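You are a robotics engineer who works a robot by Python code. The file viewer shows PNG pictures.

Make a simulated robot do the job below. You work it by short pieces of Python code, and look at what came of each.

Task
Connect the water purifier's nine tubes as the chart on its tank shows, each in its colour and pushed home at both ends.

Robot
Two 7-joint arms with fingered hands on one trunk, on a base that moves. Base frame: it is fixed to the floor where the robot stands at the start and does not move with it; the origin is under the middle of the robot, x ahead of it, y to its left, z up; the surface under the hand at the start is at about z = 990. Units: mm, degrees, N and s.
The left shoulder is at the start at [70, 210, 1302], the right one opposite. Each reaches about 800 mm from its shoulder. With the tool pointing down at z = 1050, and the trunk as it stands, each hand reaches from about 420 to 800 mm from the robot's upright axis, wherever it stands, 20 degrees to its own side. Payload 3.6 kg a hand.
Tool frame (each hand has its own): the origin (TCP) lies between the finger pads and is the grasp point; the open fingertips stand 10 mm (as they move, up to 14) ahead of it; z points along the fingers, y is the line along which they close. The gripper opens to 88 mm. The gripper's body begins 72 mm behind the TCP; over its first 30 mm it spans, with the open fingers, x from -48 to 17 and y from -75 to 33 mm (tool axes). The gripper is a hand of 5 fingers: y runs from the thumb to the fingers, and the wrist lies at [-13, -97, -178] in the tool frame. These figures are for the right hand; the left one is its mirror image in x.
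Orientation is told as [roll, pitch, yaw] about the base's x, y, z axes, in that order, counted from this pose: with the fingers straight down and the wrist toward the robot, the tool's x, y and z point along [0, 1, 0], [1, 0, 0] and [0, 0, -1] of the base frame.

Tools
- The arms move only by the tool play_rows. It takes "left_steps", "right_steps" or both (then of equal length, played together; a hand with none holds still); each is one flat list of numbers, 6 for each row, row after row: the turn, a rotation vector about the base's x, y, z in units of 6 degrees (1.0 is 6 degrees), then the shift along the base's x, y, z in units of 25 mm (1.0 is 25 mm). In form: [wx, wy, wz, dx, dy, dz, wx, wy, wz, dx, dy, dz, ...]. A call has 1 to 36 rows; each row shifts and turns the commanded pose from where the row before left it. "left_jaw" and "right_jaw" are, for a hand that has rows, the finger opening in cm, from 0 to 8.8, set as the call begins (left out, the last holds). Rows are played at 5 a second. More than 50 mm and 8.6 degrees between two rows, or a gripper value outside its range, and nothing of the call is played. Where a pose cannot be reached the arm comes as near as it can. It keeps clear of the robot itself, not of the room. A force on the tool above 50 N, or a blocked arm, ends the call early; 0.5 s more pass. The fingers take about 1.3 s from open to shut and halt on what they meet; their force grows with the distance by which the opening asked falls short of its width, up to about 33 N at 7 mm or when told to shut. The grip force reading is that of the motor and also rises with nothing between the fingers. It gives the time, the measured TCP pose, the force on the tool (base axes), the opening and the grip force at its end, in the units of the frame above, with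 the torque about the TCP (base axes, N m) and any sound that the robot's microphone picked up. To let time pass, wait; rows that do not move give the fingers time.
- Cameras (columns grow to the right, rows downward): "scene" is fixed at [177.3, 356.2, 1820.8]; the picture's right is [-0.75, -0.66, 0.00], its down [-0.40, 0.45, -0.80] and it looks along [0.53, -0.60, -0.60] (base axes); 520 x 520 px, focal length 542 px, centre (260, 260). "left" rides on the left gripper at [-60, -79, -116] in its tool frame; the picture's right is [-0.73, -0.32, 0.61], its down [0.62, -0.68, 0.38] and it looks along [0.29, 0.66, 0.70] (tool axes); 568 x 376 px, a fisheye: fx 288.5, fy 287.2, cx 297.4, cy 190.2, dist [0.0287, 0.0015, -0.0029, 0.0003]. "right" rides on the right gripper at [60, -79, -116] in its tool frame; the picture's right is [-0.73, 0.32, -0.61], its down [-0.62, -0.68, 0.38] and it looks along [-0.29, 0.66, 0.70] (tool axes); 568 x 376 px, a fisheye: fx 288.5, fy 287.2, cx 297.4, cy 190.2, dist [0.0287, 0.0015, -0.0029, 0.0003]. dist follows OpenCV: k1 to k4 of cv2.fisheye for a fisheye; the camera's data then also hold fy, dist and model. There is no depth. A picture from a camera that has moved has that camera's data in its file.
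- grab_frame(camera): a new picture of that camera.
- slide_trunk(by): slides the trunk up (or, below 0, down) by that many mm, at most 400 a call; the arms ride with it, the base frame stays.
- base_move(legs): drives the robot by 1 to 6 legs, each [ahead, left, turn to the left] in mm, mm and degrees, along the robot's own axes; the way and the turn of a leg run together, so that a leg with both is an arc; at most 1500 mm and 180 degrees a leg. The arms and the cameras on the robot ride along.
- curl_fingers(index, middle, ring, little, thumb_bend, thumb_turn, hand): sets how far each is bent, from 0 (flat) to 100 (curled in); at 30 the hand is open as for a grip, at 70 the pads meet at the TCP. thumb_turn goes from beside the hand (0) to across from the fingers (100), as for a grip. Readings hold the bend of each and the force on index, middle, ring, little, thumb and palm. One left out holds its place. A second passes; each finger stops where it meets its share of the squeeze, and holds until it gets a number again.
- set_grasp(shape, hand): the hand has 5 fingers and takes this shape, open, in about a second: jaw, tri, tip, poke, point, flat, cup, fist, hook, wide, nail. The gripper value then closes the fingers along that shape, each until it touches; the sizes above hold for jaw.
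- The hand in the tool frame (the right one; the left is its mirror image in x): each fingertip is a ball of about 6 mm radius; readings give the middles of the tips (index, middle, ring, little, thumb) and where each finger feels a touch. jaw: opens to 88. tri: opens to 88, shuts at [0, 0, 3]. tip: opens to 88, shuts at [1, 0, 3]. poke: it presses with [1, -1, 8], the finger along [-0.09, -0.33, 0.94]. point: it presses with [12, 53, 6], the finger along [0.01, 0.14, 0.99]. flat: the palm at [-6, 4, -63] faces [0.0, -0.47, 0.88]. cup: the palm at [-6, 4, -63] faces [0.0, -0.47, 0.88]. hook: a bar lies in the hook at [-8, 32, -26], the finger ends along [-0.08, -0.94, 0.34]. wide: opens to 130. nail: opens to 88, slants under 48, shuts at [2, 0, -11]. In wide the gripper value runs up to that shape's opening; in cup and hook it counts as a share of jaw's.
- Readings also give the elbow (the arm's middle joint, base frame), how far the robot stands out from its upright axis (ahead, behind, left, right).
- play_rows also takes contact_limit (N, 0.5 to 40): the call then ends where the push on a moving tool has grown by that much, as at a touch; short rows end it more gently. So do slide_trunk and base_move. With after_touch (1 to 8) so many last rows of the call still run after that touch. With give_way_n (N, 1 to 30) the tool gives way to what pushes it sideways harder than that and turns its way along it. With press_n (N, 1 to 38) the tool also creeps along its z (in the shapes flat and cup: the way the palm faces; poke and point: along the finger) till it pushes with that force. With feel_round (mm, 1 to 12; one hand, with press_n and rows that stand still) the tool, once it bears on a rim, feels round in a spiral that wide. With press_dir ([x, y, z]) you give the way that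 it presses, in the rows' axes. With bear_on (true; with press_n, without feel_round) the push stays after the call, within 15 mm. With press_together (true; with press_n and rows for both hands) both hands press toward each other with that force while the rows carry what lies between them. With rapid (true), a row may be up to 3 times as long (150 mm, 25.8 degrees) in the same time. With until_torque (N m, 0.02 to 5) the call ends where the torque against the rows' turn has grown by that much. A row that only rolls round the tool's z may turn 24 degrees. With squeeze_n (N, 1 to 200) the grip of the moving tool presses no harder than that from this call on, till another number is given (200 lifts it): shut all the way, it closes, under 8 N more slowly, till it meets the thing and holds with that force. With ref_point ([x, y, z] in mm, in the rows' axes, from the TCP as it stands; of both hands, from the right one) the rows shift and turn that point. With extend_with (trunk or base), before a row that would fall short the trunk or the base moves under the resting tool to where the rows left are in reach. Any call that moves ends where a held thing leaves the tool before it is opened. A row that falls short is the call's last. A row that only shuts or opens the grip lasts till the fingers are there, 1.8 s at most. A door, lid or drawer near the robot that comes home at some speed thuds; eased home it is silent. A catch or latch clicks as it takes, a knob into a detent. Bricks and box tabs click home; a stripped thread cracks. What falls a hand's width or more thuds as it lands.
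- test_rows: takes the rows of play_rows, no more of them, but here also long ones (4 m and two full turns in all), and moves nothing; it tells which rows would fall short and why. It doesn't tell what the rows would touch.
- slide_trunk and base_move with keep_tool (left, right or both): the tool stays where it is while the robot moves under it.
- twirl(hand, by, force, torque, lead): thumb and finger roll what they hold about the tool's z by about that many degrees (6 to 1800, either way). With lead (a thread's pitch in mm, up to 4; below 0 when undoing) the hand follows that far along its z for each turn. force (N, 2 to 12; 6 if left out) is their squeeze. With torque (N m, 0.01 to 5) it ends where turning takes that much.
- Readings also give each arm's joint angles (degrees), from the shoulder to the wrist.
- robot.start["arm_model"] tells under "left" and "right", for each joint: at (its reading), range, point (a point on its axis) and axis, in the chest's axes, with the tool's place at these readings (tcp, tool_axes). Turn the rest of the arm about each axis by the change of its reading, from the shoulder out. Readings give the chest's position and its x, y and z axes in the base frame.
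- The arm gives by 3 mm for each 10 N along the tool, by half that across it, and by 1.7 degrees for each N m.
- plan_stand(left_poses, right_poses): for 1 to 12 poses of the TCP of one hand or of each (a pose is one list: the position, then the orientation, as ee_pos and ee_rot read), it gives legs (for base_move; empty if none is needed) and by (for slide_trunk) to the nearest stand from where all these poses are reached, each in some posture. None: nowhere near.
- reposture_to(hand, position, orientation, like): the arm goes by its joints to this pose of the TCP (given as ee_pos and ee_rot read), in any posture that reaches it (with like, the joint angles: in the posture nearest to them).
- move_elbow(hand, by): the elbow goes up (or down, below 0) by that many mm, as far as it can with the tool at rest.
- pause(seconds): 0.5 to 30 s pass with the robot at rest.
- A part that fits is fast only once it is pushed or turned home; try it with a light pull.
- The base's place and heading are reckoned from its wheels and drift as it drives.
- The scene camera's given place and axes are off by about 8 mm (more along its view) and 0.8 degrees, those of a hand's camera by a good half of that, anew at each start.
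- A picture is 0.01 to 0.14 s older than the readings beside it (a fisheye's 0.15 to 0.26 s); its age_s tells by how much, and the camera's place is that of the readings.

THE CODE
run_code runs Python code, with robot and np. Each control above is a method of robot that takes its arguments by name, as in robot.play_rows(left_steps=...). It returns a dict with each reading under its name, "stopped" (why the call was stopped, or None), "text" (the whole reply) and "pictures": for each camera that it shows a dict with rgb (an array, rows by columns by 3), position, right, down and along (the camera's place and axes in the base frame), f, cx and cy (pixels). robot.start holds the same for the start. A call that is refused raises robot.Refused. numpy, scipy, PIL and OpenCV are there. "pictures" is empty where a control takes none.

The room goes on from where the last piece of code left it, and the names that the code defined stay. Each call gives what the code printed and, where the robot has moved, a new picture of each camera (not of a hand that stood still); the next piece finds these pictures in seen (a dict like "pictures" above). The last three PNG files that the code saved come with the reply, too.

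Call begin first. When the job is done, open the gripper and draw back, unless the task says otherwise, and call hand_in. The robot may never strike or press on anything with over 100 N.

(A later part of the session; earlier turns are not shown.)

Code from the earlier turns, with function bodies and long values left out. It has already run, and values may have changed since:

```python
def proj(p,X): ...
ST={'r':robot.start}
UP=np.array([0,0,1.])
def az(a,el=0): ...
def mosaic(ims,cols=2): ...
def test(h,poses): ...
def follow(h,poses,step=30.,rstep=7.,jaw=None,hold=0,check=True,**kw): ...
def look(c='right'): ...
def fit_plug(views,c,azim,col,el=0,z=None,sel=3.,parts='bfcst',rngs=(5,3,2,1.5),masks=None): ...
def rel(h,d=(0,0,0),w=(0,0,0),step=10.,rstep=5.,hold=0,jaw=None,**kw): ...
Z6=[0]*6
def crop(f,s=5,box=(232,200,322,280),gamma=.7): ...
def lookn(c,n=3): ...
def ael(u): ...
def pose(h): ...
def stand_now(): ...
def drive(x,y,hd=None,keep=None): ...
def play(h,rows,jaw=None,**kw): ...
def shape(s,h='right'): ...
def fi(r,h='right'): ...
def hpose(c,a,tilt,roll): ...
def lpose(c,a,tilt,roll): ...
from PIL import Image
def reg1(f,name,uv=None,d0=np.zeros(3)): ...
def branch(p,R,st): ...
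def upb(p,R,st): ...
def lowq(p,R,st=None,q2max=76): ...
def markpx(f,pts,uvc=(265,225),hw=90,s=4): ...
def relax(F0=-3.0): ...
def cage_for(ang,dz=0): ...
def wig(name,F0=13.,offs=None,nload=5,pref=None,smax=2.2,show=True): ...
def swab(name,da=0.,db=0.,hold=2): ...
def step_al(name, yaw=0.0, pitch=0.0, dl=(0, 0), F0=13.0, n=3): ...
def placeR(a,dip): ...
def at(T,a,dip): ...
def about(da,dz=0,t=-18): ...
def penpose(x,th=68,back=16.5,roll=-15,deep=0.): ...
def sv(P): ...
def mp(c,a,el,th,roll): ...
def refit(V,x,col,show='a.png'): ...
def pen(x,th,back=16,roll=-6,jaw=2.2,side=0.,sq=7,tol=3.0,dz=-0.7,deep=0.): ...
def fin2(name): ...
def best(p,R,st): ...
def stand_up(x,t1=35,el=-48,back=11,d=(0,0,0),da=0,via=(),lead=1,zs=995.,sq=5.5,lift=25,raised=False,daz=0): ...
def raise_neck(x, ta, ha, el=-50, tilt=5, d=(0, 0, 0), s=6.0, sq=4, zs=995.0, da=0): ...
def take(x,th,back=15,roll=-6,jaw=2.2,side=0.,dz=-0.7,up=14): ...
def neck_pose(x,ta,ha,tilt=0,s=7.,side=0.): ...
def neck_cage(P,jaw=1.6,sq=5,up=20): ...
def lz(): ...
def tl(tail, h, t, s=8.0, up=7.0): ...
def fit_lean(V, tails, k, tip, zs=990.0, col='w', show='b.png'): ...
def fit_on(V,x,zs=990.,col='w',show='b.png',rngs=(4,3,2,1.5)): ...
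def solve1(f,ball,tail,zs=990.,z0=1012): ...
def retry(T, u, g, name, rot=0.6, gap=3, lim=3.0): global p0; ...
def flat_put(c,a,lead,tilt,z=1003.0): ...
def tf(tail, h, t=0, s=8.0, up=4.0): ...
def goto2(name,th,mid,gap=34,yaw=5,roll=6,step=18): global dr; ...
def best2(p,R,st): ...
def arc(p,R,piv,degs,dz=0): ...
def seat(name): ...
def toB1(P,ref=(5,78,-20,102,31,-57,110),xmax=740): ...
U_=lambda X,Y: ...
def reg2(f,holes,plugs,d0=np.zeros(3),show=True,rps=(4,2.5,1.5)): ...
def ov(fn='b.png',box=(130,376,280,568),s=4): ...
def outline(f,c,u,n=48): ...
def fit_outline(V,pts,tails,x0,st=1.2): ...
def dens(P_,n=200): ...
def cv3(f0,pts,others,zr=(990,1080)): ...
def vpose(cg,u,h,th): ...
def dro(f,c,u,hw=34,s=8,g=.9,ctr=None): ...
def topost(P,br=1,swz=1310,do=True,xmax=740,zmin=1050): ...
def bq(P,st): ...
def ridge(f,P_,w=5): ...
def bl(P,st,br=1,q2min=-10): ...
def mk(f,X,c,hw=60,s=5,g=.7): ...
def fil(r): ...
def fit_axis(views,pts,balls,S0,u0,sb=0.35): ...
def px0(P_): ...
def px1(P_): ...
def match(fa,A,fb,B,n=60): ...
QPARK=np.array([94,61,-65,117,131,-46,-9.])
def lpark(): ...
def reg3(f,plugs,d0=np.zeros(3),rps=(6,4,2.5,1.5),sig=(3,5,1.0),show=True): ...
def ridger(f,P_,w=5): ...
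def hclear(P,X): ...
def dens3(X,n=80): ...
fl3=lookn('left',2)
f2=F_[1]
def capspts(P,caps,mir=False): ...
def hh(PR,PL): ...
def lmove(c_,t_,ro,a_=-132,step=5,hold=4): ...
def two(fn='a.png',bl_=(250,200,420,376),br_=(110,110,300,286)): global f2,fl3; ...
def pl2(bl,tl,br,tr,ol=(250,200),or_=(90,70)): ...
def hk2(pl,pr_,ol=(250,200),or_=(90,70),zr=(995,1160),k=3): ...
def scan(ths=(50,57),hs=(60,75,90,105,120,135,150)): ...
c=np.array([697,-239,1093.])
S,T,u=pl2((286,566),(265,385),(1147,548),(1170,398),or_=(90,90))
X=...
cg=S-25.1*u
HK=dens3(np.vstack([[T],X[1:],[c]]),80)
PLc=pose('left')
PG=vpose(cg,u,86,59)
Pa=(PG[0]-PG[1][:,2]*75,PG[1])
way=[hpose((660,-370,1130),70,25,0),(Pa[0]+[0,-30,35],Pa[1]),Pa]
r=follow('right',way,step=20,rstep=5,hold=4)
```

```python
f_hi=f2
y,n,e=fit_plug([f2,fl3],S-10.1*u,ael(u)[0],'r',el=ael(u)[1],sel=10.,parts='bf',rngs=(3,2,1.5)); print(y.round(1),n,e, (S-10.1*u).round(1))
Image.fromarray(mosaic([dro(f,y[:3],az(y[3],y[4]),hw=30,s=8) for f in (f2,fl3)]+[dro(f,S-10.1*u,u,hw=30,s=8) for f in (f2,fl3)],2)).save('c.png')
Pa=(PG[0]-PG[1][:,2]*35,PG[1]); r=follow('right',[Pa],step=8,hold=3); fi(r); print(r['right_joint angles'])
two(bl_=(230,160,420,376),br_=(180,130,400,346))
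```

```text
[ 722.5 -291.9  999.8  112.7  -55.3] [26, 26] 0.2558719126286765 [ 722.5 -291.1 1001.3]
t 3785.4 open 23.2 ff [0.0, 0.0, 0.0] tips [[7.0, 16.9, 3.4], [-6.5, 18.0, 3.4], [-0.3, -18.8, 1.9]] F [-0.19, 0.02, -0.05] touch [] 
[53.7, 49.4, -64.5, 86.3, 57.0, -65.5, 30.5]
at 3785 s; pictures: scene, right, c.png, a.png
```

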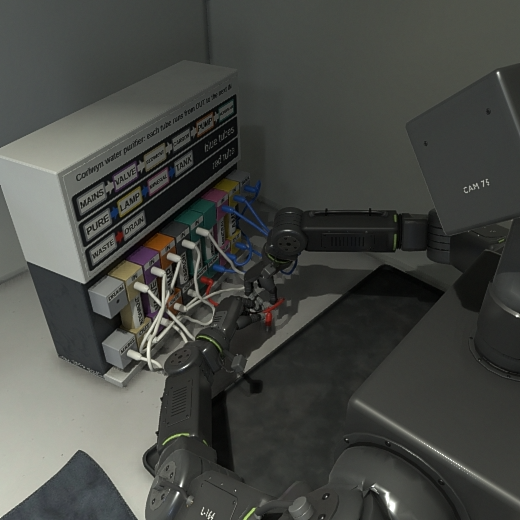

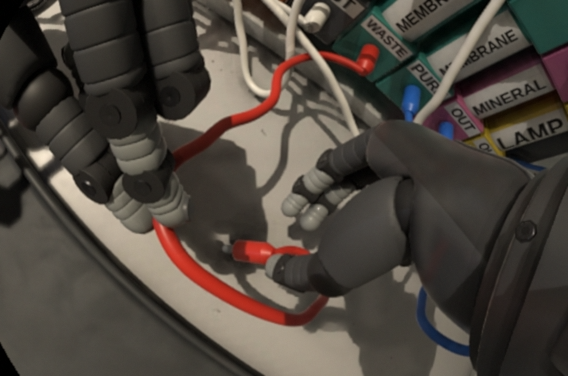

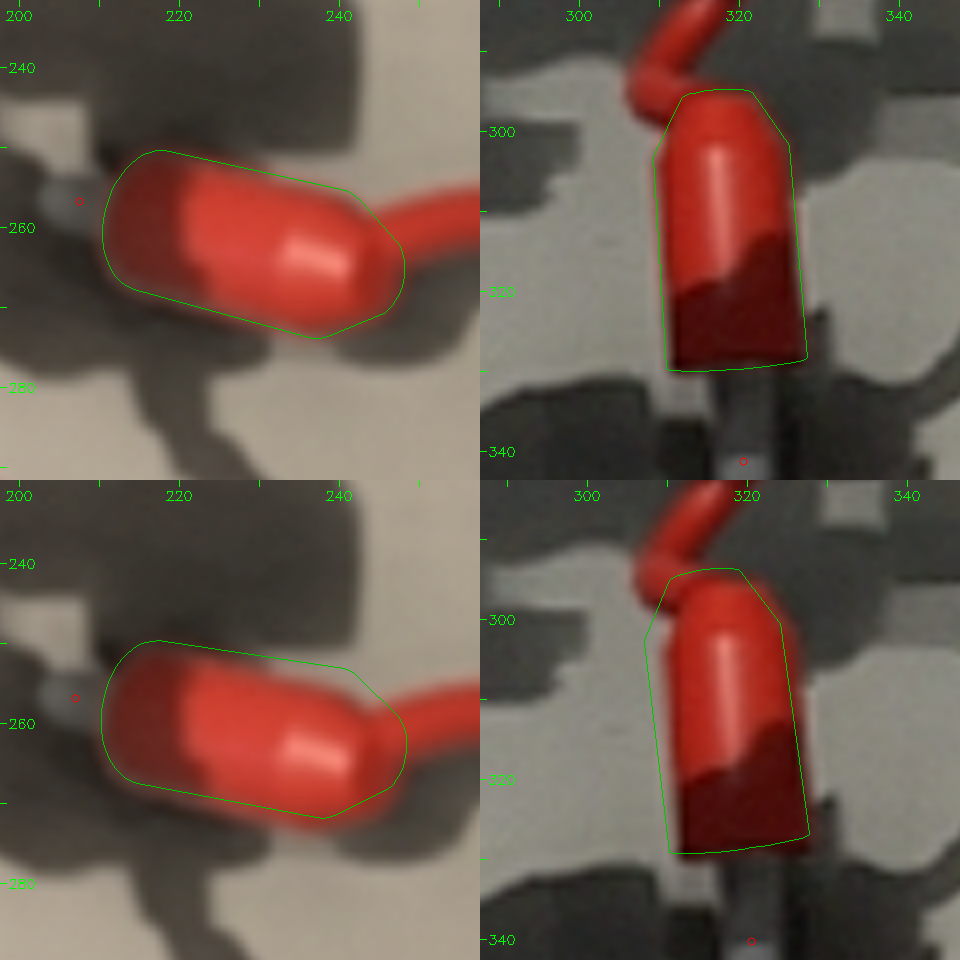

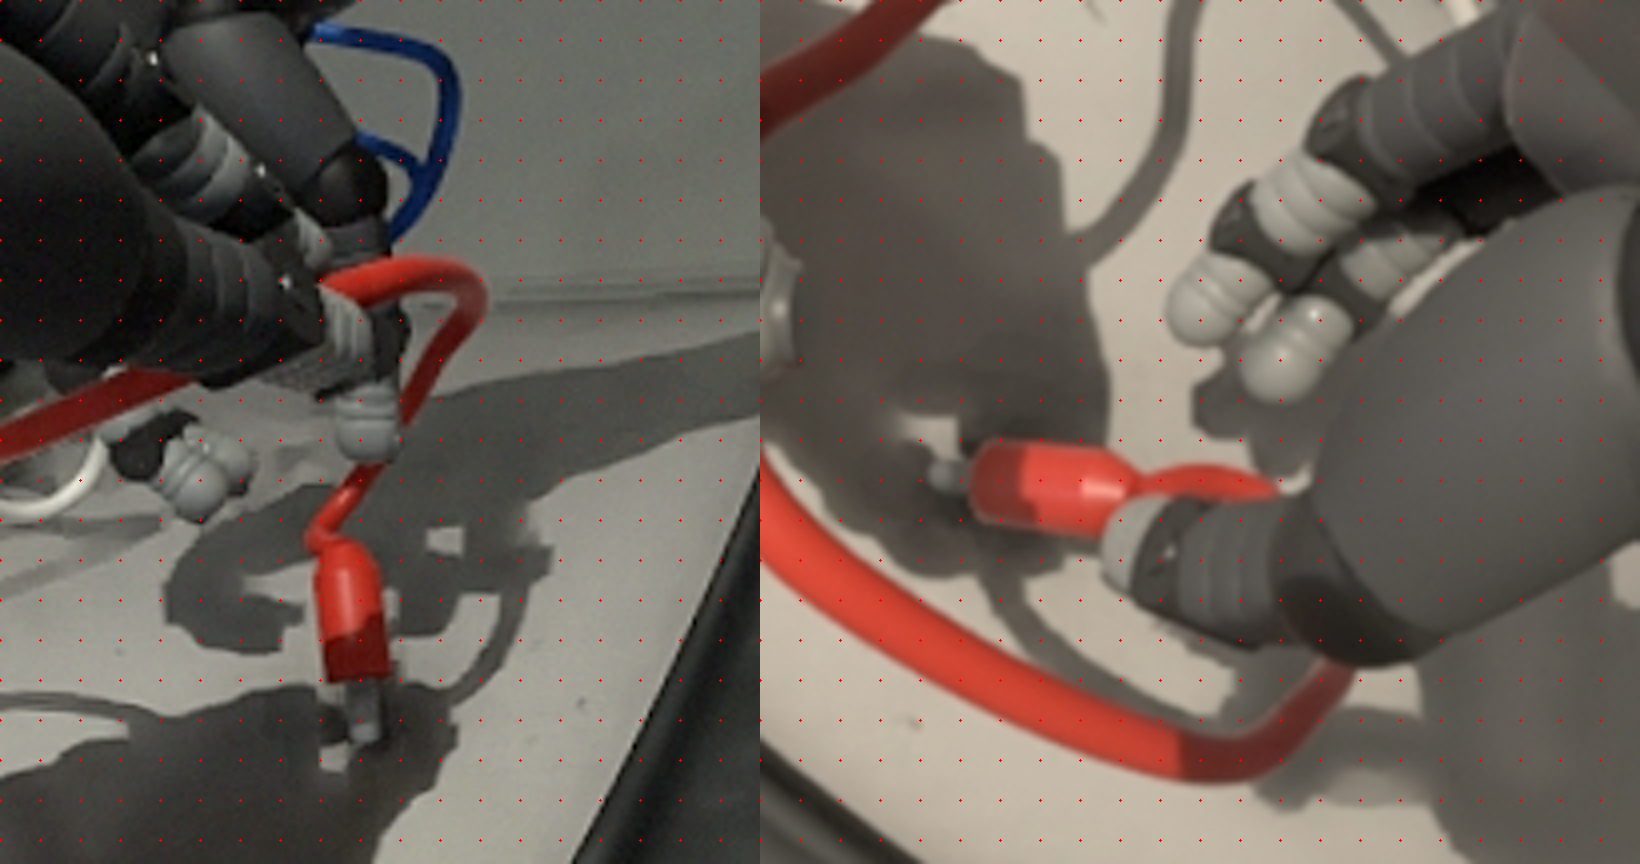

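```python
def refit2(y):
    P_=pose('right'); th=P_[0]+P_[1]@np.array(ST['r']['right_fingertips'][4])
    def mk_(f):
        cc=proj(f,th)[0]; rr=9*f['f']/np.linalg.norm(th-f['position']); return lambda uv,k:np.linalg.norm(uv-cc)<rr
    y,n,e=fit_plug([f2,fl3],y[:3],y[3],'r',el=y[4],sel=10.,parts='bf',rngs=(4,3,2,1.5),masks=[mk_(f2),mk_(fl3)]); u=az(y[3],y[4]); print('fit',y.round(1),n,round(e,2),'ball',(y[:3]+10.1*u).round(1))
    print('G in tool',((y[:3]-15*u-P_[0])@P_[1]).round(1),'u in tool',(u@P_[1]).round(2),'th',np.degrees(np.arctan2(u@P_[1][:,2],u@P_[1][:,0])).round(1))
    Image.fromarray(mosaic([dro(f,y[:3],u,hw=36,s=8) for f in (f2,fl3)],2)).save('c.png'); return y
y=refit2(y); u=az(y[3],y[4]); cg=y[:3]-15*u+UP*0.5
PG=vpose(cg,u,86,59); Pa=(PG[0]-PG[1][:,2]*14,PG[1]); print(hh(PG,PLc))
r=follow('right',[Pa],step=5,rstep=2,hold=3); fi(r); two(bl_=(230,160,420,376),br_=(180,130,400,346))
```

```text
fit [ 722.5 -290.9 1000.5  118.4  -55.3] [25, 26] 0.21 ball [ 719.7 -285.9  992.2]
G in tool [ 0.2 -1.  38.5] u in tool [ 0.51 -0.    0.86] th 59.3
(15, 20, 1)
t 3787.1 open 23.2 ff [0.1, 0.1, 0.0] tips [[7.0, 16.9, 3.4], [-6.5, 18.0, 3.4], [-0.3, -18.8, 1.9]] F [0.32, 0.14, -0.03] touch []
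at 3787 s; pictures: scene, right, c.png, a.png
```

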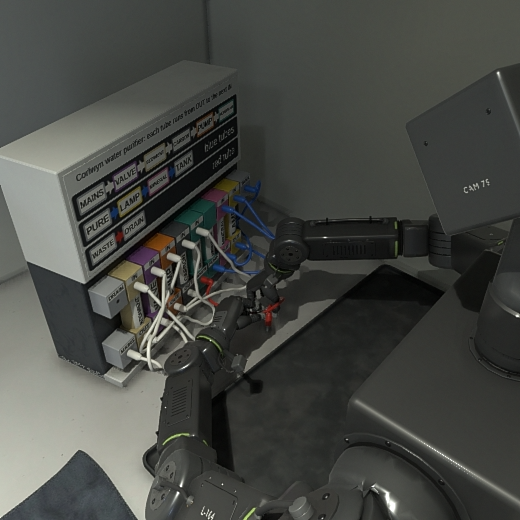

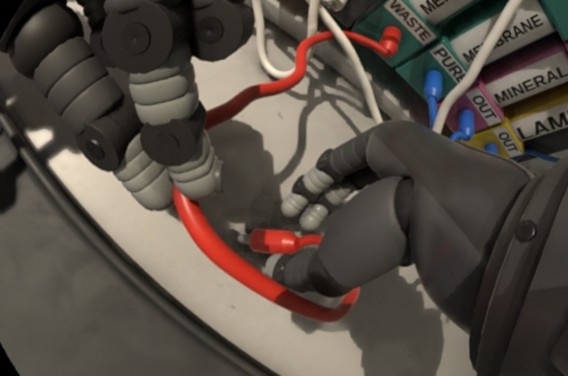

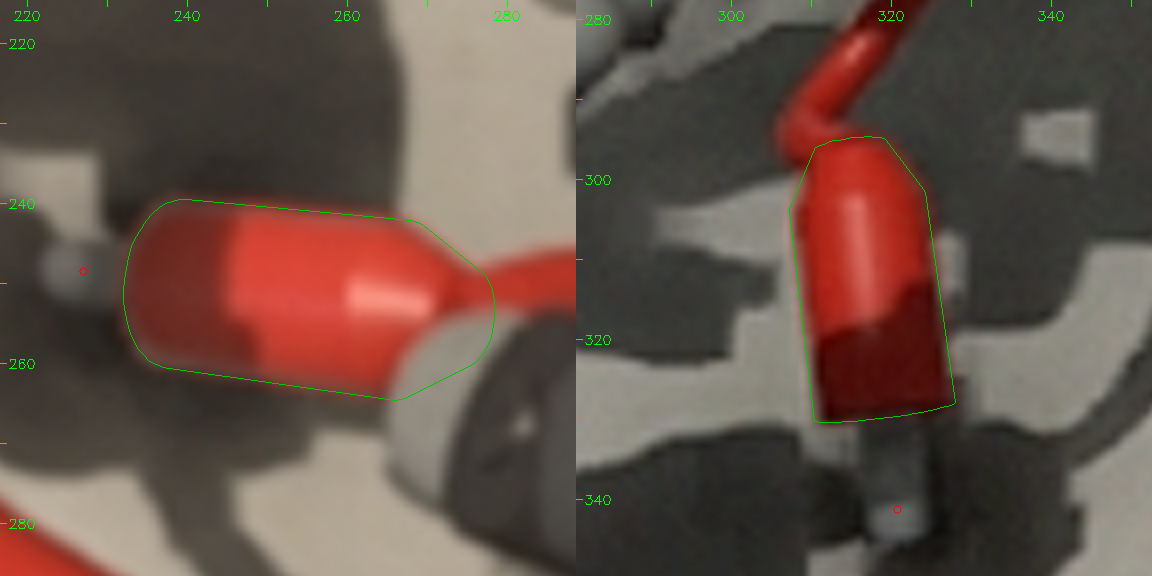

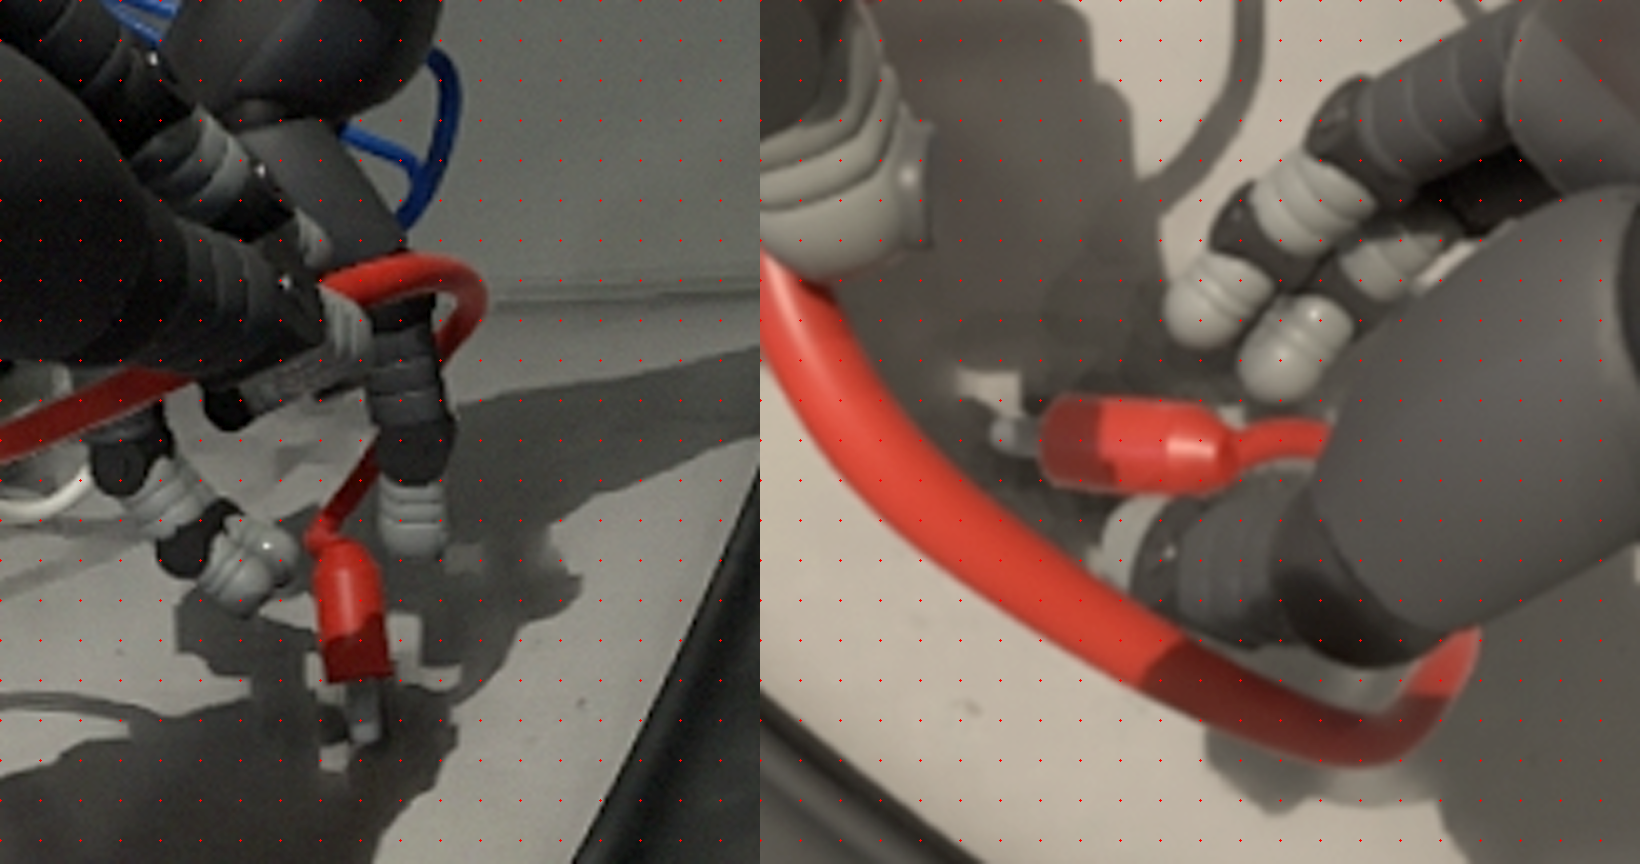

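```python
y=refit2(y); u=az(y[3],y[4]); cg=y[:3]-15*u+UP*0.5
PG=vpose(cg,u,86,59)
r=follow('right',[PG],step=3,rstep=2,hold=4); fi(r); two(bl_=(260,220,400,376),br_=(220,160,360,316)); y=refit2(y)
```

```text
fit [ 723.  -291.3 1000.3  117.4  -55.3] [20, 26] 0.17 ball [ 720.3 -286.2  992. ]
G in tool [-0.1  0.7 17.6] u in tool [0.52 0.01 0.86] th 58.9
t 3789.0 open 23.2 ff [0.1, 0.1, 0.0] tips [[7.0, 16.9, 3.4], [-6.5, 18.0, 3.4], [-0.3, -18.8, 1.9]] F [0.09, 0.15, -0.09] touch [] 
fit [ 722.4 -291.4 1000.2  118.6  -55.5] [17, 26] 0.12 ball [ 719.6 -286.4  991.8]
G in tool [ 0.2 -0.6  3.9] u in tool [ 0.51 -0.01  0.86] th 59.3
at 3789 s; pictures: scene, right, a.png, c.png
```

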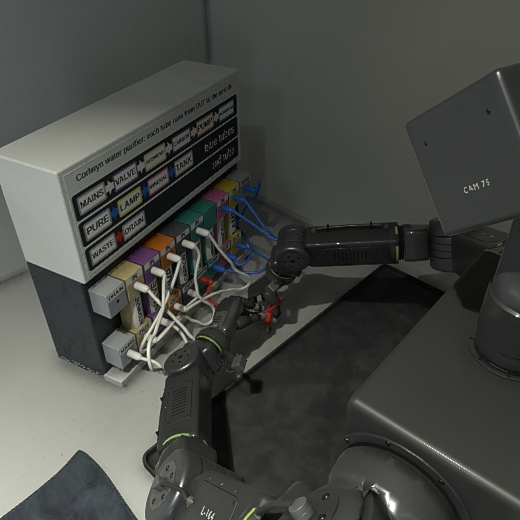

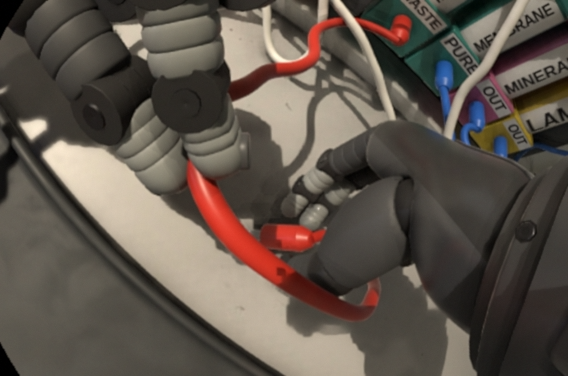

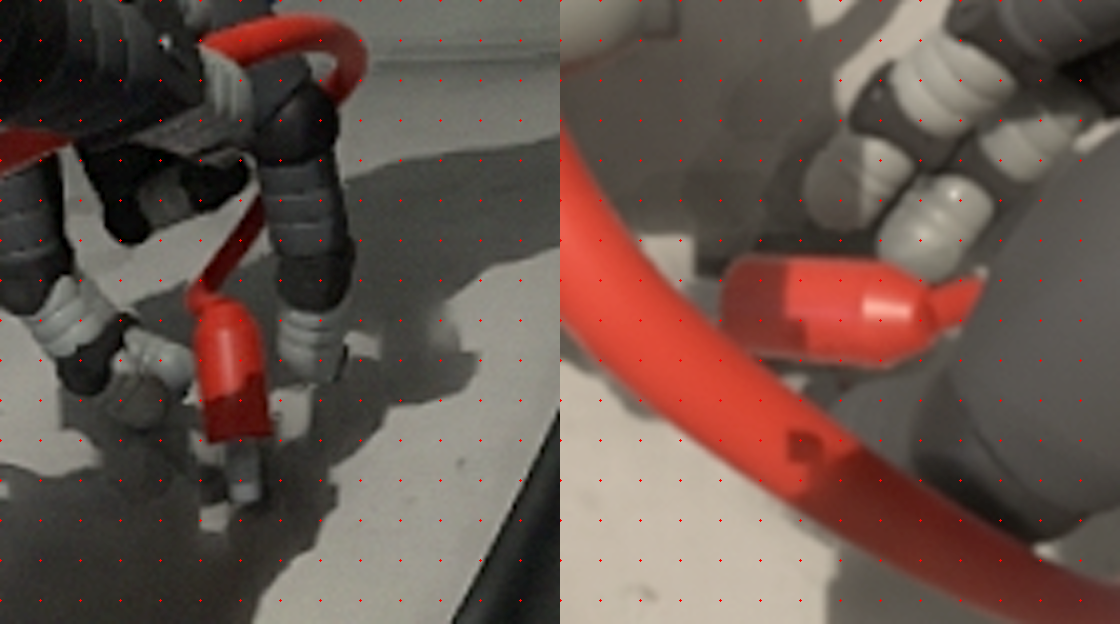

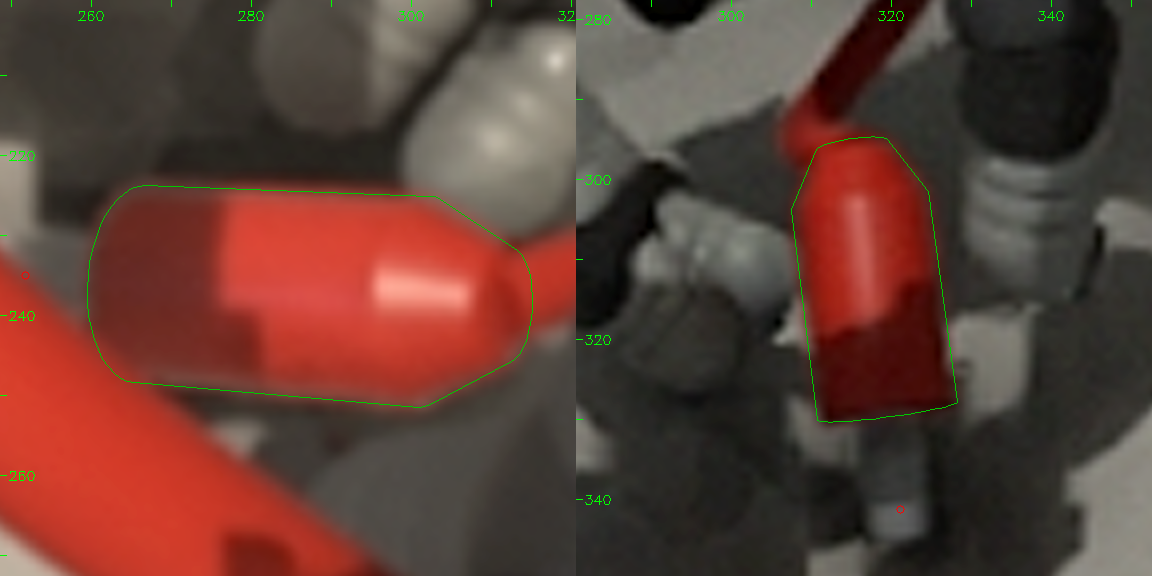

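```python
r=play('right',[Z6]*7,jaw=0.6,squeeze_n=7); fi(r); two(bl_=(260,220,400,376),br_=(220,160,360,316))
```

```text
t 3791.2 open 8.6 ff [3.8, 2.6, 5.9] tips [[7.0, 10.4, 2.9], [-7.2, 9.4, 3.4], [0.2, -10.3, 1.7]] F [0.14, 0.08, 0.38] touch [[5.1, 7.0, 3.9], [-5.1, 6.0, 2.6], [0.5, -6.0, 3.0]]
at 3791 s; pictures: scene, right, a.png
```

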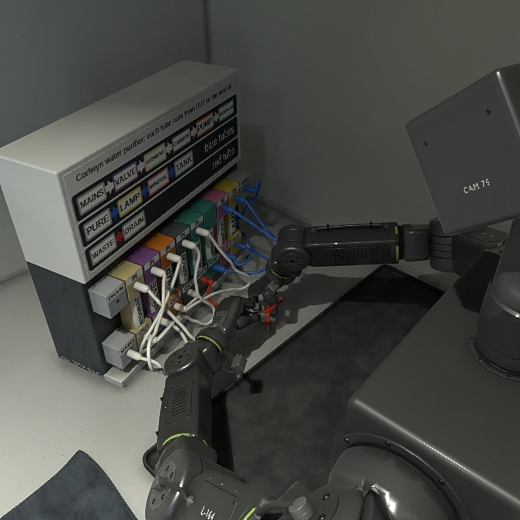

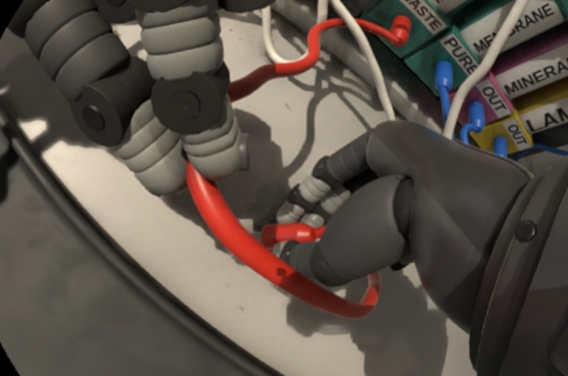

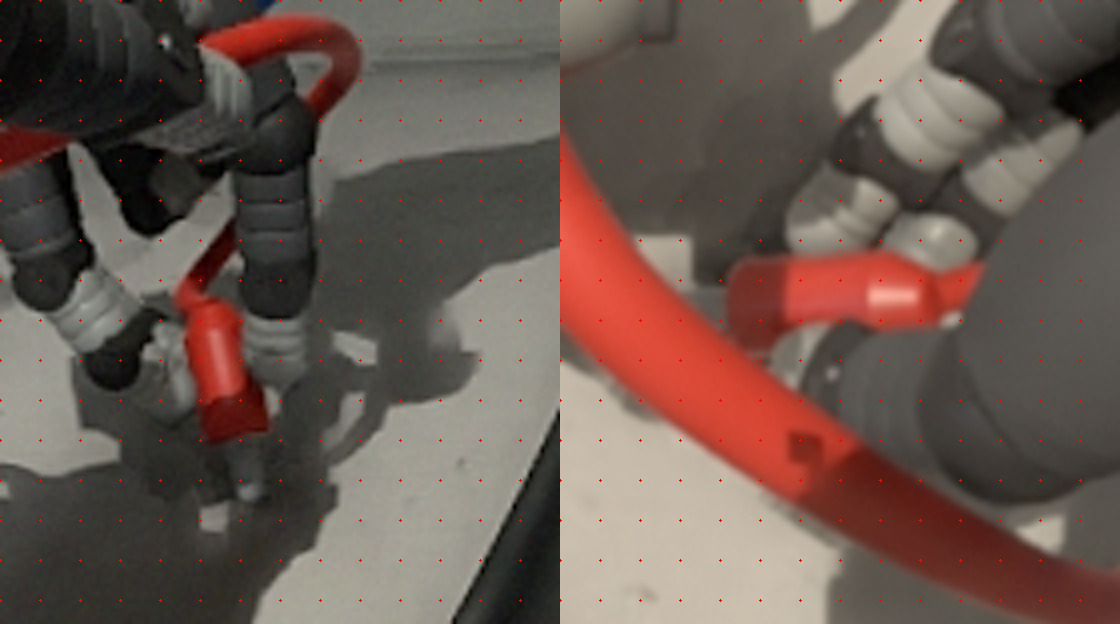

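```python
r=play('left',[Z6]*5,jaw=1.8,squeeze_n=200); fil(r); fi(r)
p,R=pose('left'); print((-R[:,2]).round(2))
d=-R[:,2]*0.5+np.array([-0.35,0.5,-0.15]); d/=np.linalg.norm(d); print(d.round(2),[hh(pose('right'),(p+d*s,R)) for s in (0,20,40,80)])
r=rel('left',d*30,step=6,hold=1); fil(r); fi(r)
r=rel('left',np.array([-45,50,25.]),step=12,hold=3); fil(r); fi(r)
fl3=lookn('left',2); f2=lookn('right',2)
Image.fromarray(fl3['rgb']).resize((1136,752),Image.LANCZOS).save('a.png')
Image.fromarray(f2['rgb']).resize((1136,752),Image.LANCZOS).save('b.png')
```

```text
t 3793.0 L open 16.5 ff [0.0, 0.0, 0.0, 0.0, 0.0, 0.0] tips [[-0.2, 14.5, 3.6], [0.0, -16.1, 2.5]] F [-0.1, 0.3, 0.7] touch None 
t 3793.0 open 9.1 ff [3.6, 3.0, 6.0] tips [[7.0, 10.4, 2.9], [-7.2, 9.4, 3.4], [0.7, -10.9, 1.8]] F [0.18, -0.03, 0.3] touch [[4.9, 6.6, 4.5], [-4.8, 6.5, 0.7], [0.1, -6.0, 2.3]] 
[0.15 0.87 0.48]
[-0.28  0.96  0.09] [(15, 20, 1), (22, 20, 1), (33, 20, 1), (60, 20, 0)]
t 3794.4 L open 16.5 ff [0.0, 0.0, 0.0, 0.0, 0.0, 0.0] tips [[-0.2, 14.5, 3.6], [0.0, -16.1, 2.5]] F [-0.1, -0.5, 0.0] touch None 
t 3794.4 open 9.1 ff [3.5, 3.0, 6.0] tips [[7.0, 10.4, 2.9], [-7.2, 9.4, 3.4], [0.7, -10.9, 1.8]] F [1.9, -0.1, 0.3] touch [[4.8, 6.8, 3.9], [-4.8, 6.2, 0.8], [0.7, -6.8, 2.7]] 
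t 3797.2 L open 16.1 ff [0.0, 0.1, 0.1, 0.0, 0.0, 0.0] tips [[-0.2, 14.5, 3.6], [0.0, -16.1, 2.5]] F [-0.5, 0.1, 0.0] touch None 
t 3797.2 open 9.1 ff [3.7, 3.0, 6.1] tips [[7.0, 10.4, 2.9], [-7.2, 9.4, 3.4], [0.7, -10.9, 1.8]] F [0.19, -0.16, 0.15] touch [[4.9, 7.5, 4.0], [-5.3, 6.2, 0.9], [0.3, -5.9, 1.7]]
at 3797 s; pictures: scene, left, a.png, b.png
```

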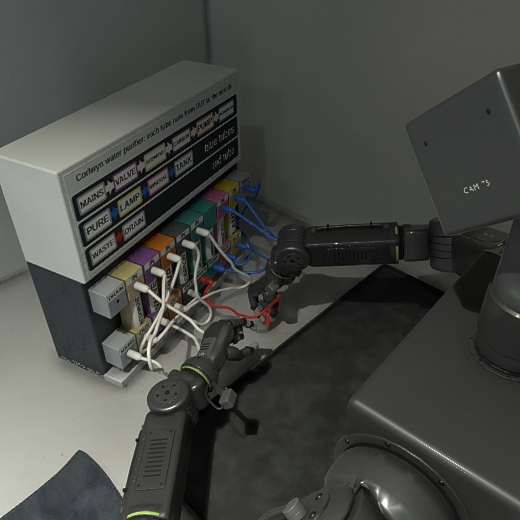

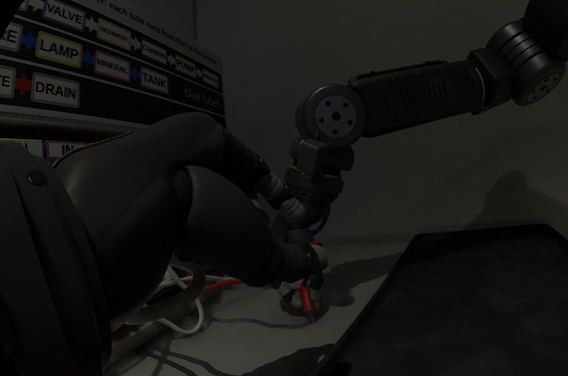

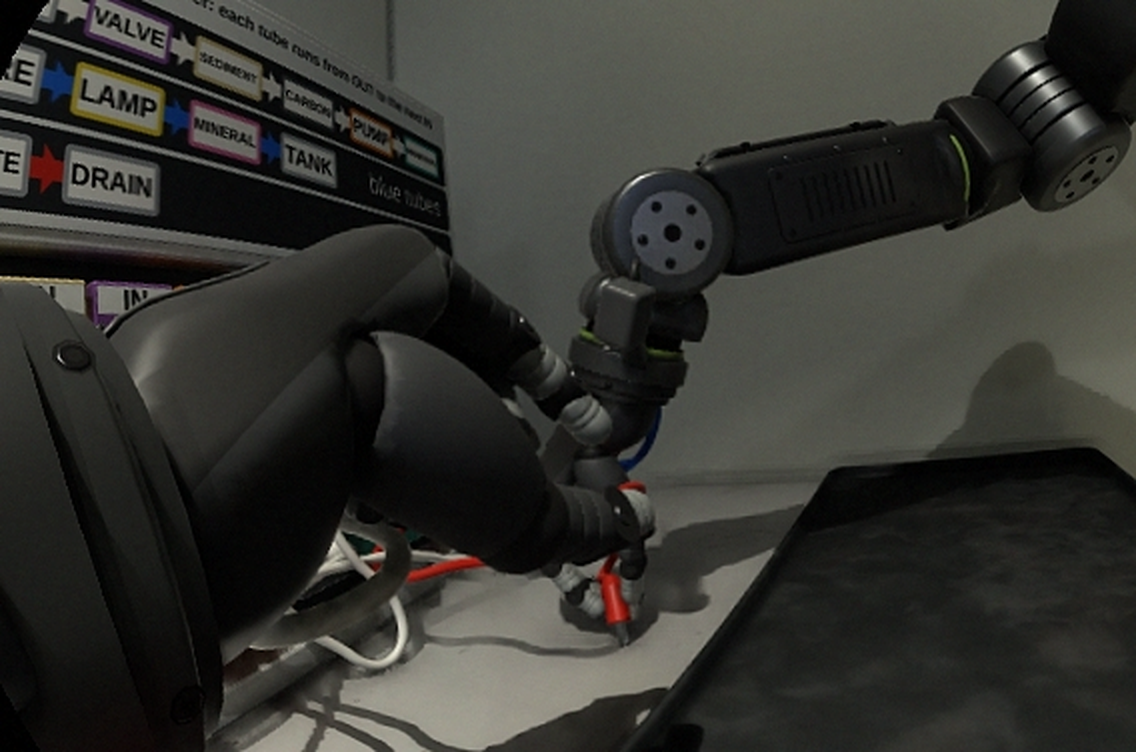

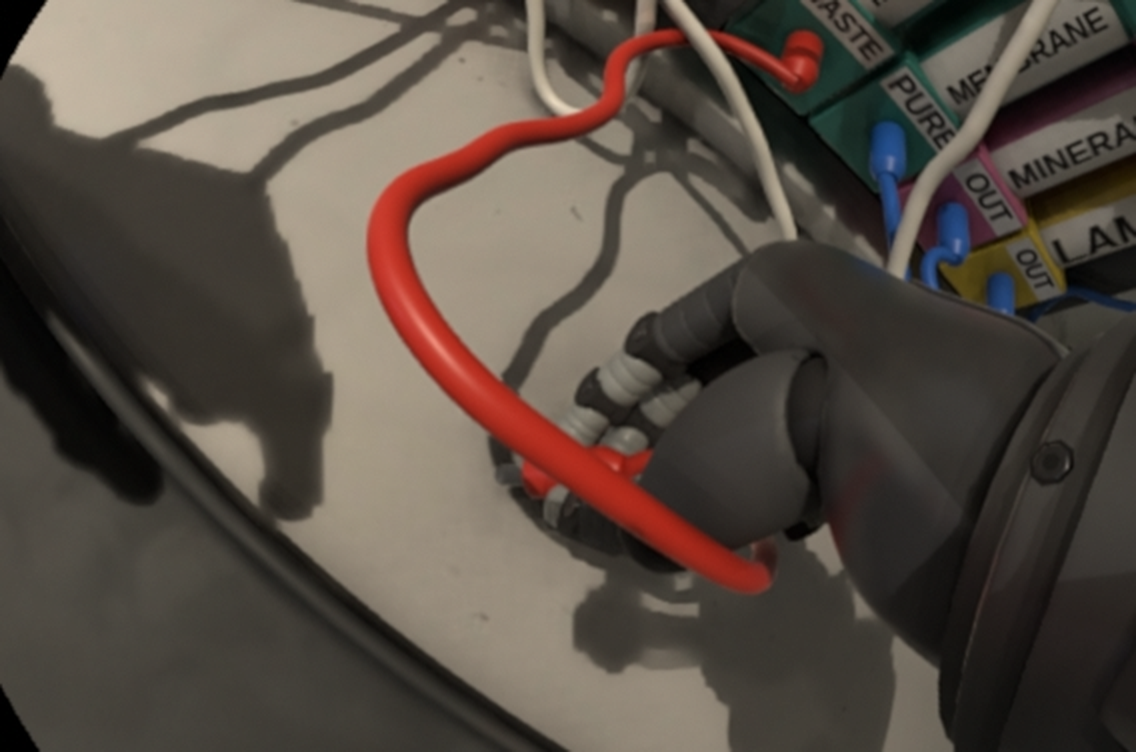

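```python
P1=lpose((610,-110,1220),-120,35,15); P2=lpose((600,0,1330),-110,30,0)
print(test('left',[P1,P2]))
r=follow('left',[P1,P2],step=25,rstep=5,hold=2); fil(r); fi(r); print(r['left_joint angles'],QPARK)
r=lpark()
```

```text
True
t 3801.9 L open 16.1 ff [0.0, 0.0, 0.0, 0.0, 0.1, 0.0] tips [[-0.2, 14.5, 3.6], [0.0, -16.1, 2.5]] F [0.0, 0.3, 0.0] touch None 
t 3801.9 open 9.1 ff [3.5, 3.1, 6.0] tips [[7.0, 10.4, 2.9], [-7.2, 9.4, 3.4], [0.7, -10.9, 1.8]] F [0.21, -0.14, 0.47] touch [[5.2, 6.8, 4.0], [-5.4, 6.3, 0.6], [0.0, -5.7, 3.5]] 
[75.2, 45.2, -56.5, 129.1, 74.8, -72.7, 70.8] [ 94.  61. -65. 117. 131. -46.  -9.]
[[601, 3, 1333], [596, 7, 1339], [592, 11, 1346], [588, 15, 1356], [586, 19, 1367], [584, 23, 1380], [584, 27, 1394], [584, 31, 1410], [586, 36, 1428], [588, 41, 1447], [592, 47, 1467]] 250.0
left pos [580.5, 24.0, 1464.9] rot [-17.3, -33.2, -65.8] F [0.4, -0.5, 0.1] open 16.1 grip 0.1 q [90.8, 60.0, -60.8, 116.8, 128.4, -47.4, -7.1] elbow [417.3, 422.9, 1417.4]
stopped None base [160.2, -29.0, -2.0] out [607.0, 267.0, 537.0, 500.0] chest [163.2, -32.2, 1400.0]
at 3804 s; pictures: scene, left
```

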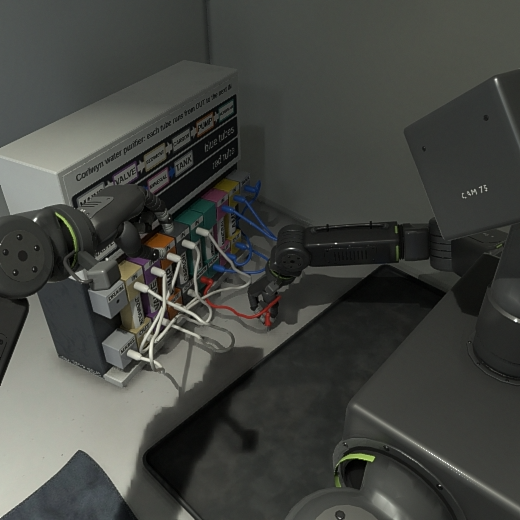

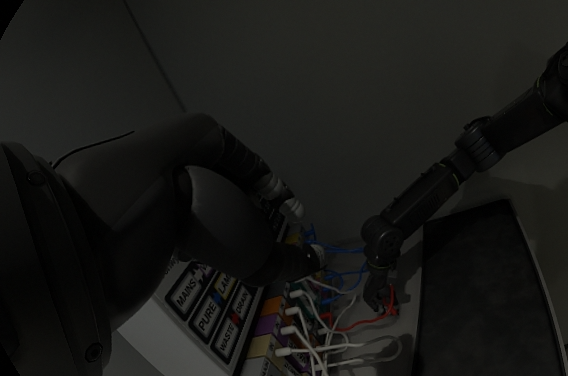

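```python
r=rel('right',(0,0,15),step=5,hold=1); fi(r)
P1=hpose((715,-300,1075),85,18,10); P2=hpose((700,-295,1135),75,35,5)
print(test('right',[P1,P2]))
r=follow('right',[P1],step=8,rstep=3,hold=2); fi(r); fa=look()
r=follow('right',[P2],step=8,rstep=3,hold=3); fi(r); fb=look(); print(r['right_joint angles'],r['right_elbow'])
Image.fromarray(np.hstack([fa['rgb'],fb['rgb']])).save('a.png')
fl3=lookn('left',3); Image.fromarray(crop(fl3,5,(280,220,460,376),.8)).save('b.png')
```

```text
t 3805.5 open 9.2 ff [3.4, 3.1, 5.9] tips [[7.0, 10.4, 2.9], [-7.2, 9.4, 3.4], [0.7, -10.9, 1.8]] F [0.1, 0.6, -0.2] touch [[5.1, 7.4, 4.6], [-4.9, 5.9, 0.7], [0.5, -6.3, 2.2]] 
True
t 3807.6 open 9.2 ff [3.4, 3.2, 5.8] tips [[7.0, 10.4, 2.9], [-7.2, 9.4, 3.4], [0.4, -10.5, 1.7]] F [0.23, -0.29, -0.28] touch [[5.9, 6.9, 3.9], [-4.8, 6.0, 2.0], [-0.2, -7.0, 1.7]] 
t 3809.9 open 9.2 ff [3.4, 3.1, 5.8] tips [[7.0, 10.4, 2.9], [-7.2, 9.4, 3.4], [0.4, -10.5, 1.7]] F [1.33, 0.86, -1.21] touch [[5.2, 7.1, 3.8], [-4.9, 5.9, 0.9], [-0.1, -5.4, 1.8]] 
[38.4, 72.5, -51.6, 110.0, 63.6, -39.6, 67.0] [300.1, -529.7, 1324.4]
at 3810 s; pictures: scene, right, a.png, b.png
```

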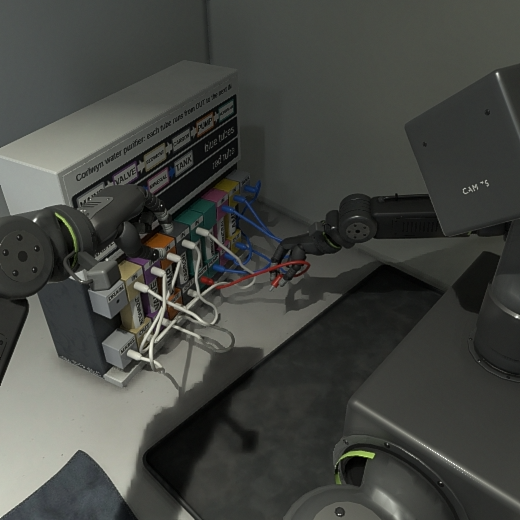

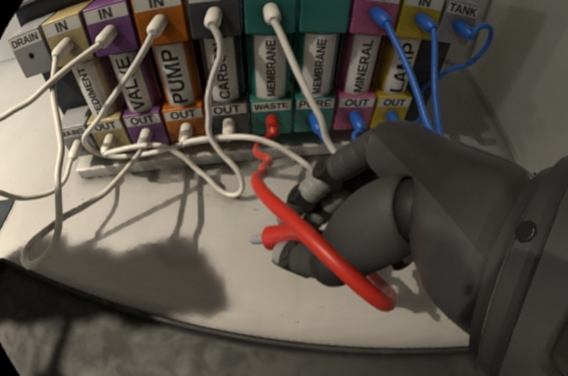

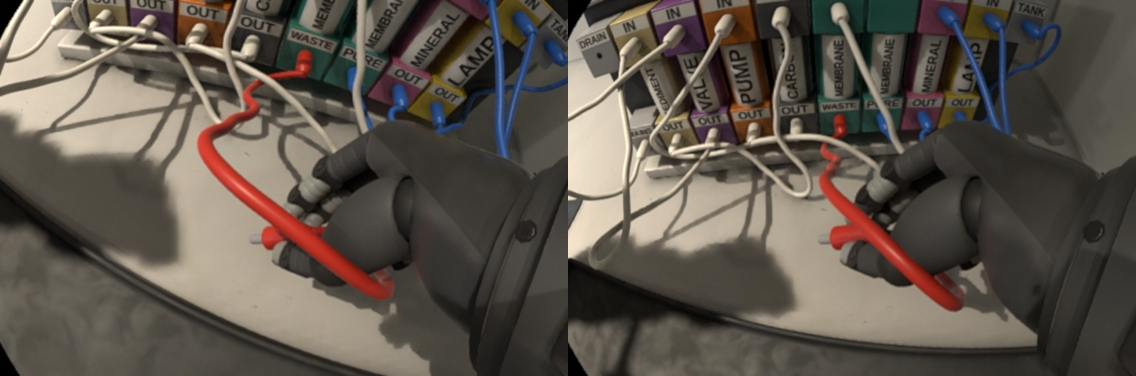

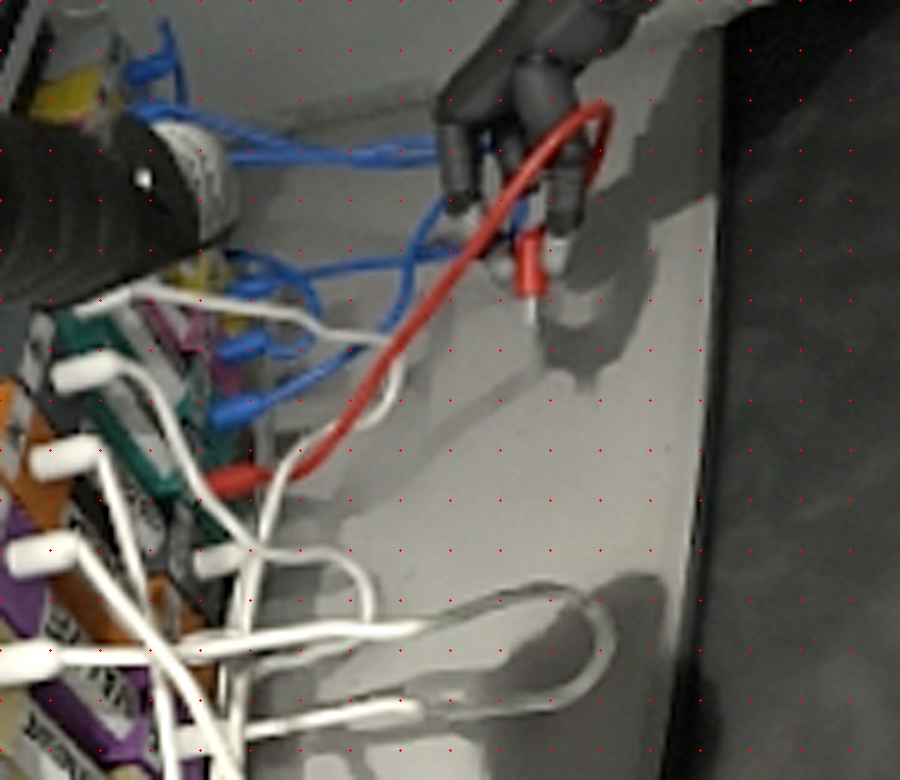

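```python
r=follow('right',[hpose((712,-290,1130),62,35,5)],step=8,rstep=3,hold=3); fi(r); print(r['right_joint angles'],r['right_elbow'])
LX=np.array([845,-258,1065.])
def dtool(P): d=LX-P[0]; return (d@P[1]/np.linalg.norm(d)).round(2).tolist(),round(np.linalg.norm(d))
cands=[hpose((700,-285,1160),30,45,5),hpose((690,-280,1190),0,50,10),hpose((670,-280,1210),-15,62,15),hpose((640,-280,1230),-15,78,15),hpose((640,-260,1250),0,85,20)]
for P in cands:
    print(dtool(P),'wrist',(P[0]+P[1]@[-13,-97,-178]).round())
    for st in [stand_now(),(120,40,0,1420),(100,120,0,1430),(120,200,0,1430)]: print('    ',np.round(st),bq(P,st))
print(test('right',cands))
```

```text
t 3811.6 open 9.2 ff [3.3, 3.1, 5.7] tips [[7.0, 10.4, 2.9], [-7.2, 9.4, 3.4], [0.4, -10.5, 1.7]] F [0.42, -0.3, -0.52] touch [[5.4, 7.5, 4.0], [-5.3, 6.2, 2.4], [0.3, -5.7, 1.8]] 
[35.2, 68.8, -49.0, 113.8, 43.1, -47.3, 91.2] [308.0, -522.6, 1306.7]
([0.19, 0.32, 0.93], 178) wrist [ 538. -279. 1287.]
     [ 176.  -21.   -0. 1403.] (13, [86, 69, -110, 127, 19, -68, 159])
     [ 120   40    0 1420] (26, [65, 70, -85, 110, 22, -55, 144])
     [ 100  120    0 1430] (39, [60, 72, -80, 97, 28, -41, 133])
     [ 120  200    0 1430] (52, [53, 79, -73, 90, 39, -29, 120])
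([0.01, 0.0, 1.0], 203) wrist [ 543. -203. 1312.]
     [ 176.  -21.   -0. 1403.] (-6, [114, 44, -138, 128, 40, -87, -155])
     [ 120   40    0 1420] (6, [113, 49, -141, 114, 36, -74, -164])
     [ 100  120    0 1430] (6, [71, 67, -88, 105, 24, -73, 166])
     [ 120  200    0 1430] (17, [46, 75, -60, 102, 24, -64, 155])
([-0.27, -0.12, 0.96], 231) wrist [ 529. -165. 1306.]
     [ 176.  -21.   -0. 1403.] (-7, [125, 20, -154, 130, 57, -85, -115])
     [ 120   40    0 1420] (-8, [112, 43, -141, 118, 39, -89, -139])
     [ 100  120    0 1430] (1, [108, 56, -138, 110, 30, -80, -150])
     [ 120  200    0 1430] (7, [98, 74, -123, 109, 21, -74, -165])
([-0.51, -0.11, 0.86], 267) wrist [ 489. -149. 1279.]
     [ 176.  -21.   -0. 1403.] (-22, [119, 16, -152, 134, 54, -103, -96])
     [ 120   40    0 1420] (-12, [9, 22, -18, 124, -41, -93, 151])
     [ 100  120    0 1430] (7, [7, 13, 3, 118, -37, -74, 139])
     [ 120  200    0 1430] (18, [5, 12, 19, 116, -26, -63, 128])
([-0.56, 0.22, 0.8], 279) wrist [ 459. -170. 1286.]
     [ 176.  -21.   -0. 1403.] (-18, [7, 28, -31, 142, -41, -99, 158])
     [ 120   40    0 1420] (1, [3, 24, -13, 131, -33, -80, 152])
     [ 100  120    0 1430] (19, [2, 14, 9, 124, -22, -62, 135])
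     [ 120  200    0 1430] (23, [-6, 30, 16, 121, -9, -57, 143])
TEST: right hand would fall short: row 7, 8, 9, 10, 11, 12, 13, 14 (row 7: joint 6, 7 at its end (1 is at the shoulder); short by 4.0 mm and 4.0 degrees; another posture of the arm reaches the last pose; with extend_with the robot looks for a place from which the rows are in reach)
False
at 3812 s; pictures: scene, right
```

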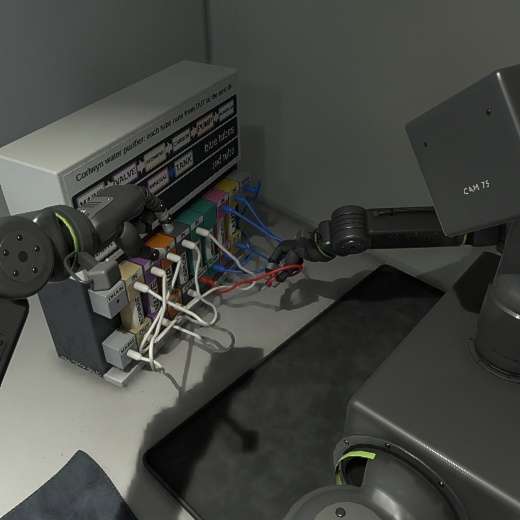

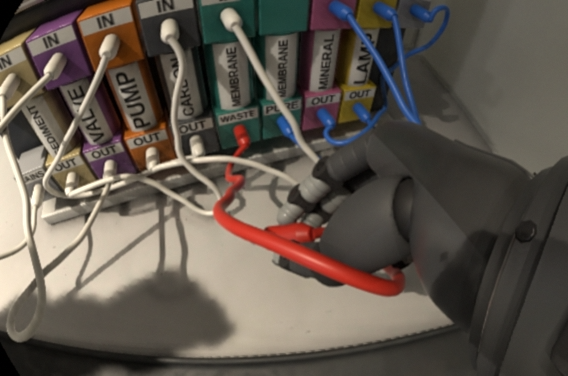

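```python
r=follow('right',[hpose((712,-285,1140),50,38,5)],step=8,rstep=3,hold=2); fi(r)
r=drive(130,110,0,keep='right'); fi(r); print(r['right_joint angles'],r['right_elbow'])
r=drive(120,230,0,keep='right'); fi(r); print(r['right_joint angles'],r['right_elbow'],pose('right')[0].round())
fb=lookn('right',2); Image.fromarray(fb['rgb']).resize((1136,752),Image.LANCZOS).save('a.png')
```

```text
t 3813.3 open 9.2 ff [3.4, 3.1, 5.8] tips [[7.0, 10.4, 2.9], [-7.2, 9.4, 3.4], [0.4, -10.5, 1.7]] F [1.04, -0.46, -1.05] touch [[4.7, 7.5, 3.6], [-4.8, 5.9, 2.5], [0.2, -5.8, 2.4]] 
base [ 128.6  110.3   -0.1 1403.1] None
t 3816.6 open 9.2 ff [3.4, 3.1, 5.7] tips [[7.0, 10.4, 2.9], [-7.2, 9.4, 3.4], [0.4, -10.5, 1.7]] F [1.7, -0.2, -1.1] touch [[4.8, 7.1, 3.9], [-5.5, 6.0, 1.8], [-0.1, -6.1, 2.0]] 
[37.2, 72.6, -47.3, 95.8, 55.9, -38.4, 83.5] [255.7, -399.4, 1323.4]
base [ 121.8  230.2   -0.1 1404. ] None
t 3819.9 open 9.2 ff [3.3, 3.1, 5.6] tips [[7.0, 10.4, 2.9], [-7.2, 9.4, 3.4], [0.4, -10.5, 1.7]] F [0.8, -0.2, -0.5] touch [[5.1, 7.3, 4.5], [-4.8, 6.1, 2.1], [-0.1, -5.9, 2.0]] 
[39.3, 71.5, -43.8, 70.8, 87.6, -36.0, 43.0] [257.7, -273.4, 1323.9] [ 710. -286. 1141.]
at 3820 s; pictures: scene, right, left, a.png
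```

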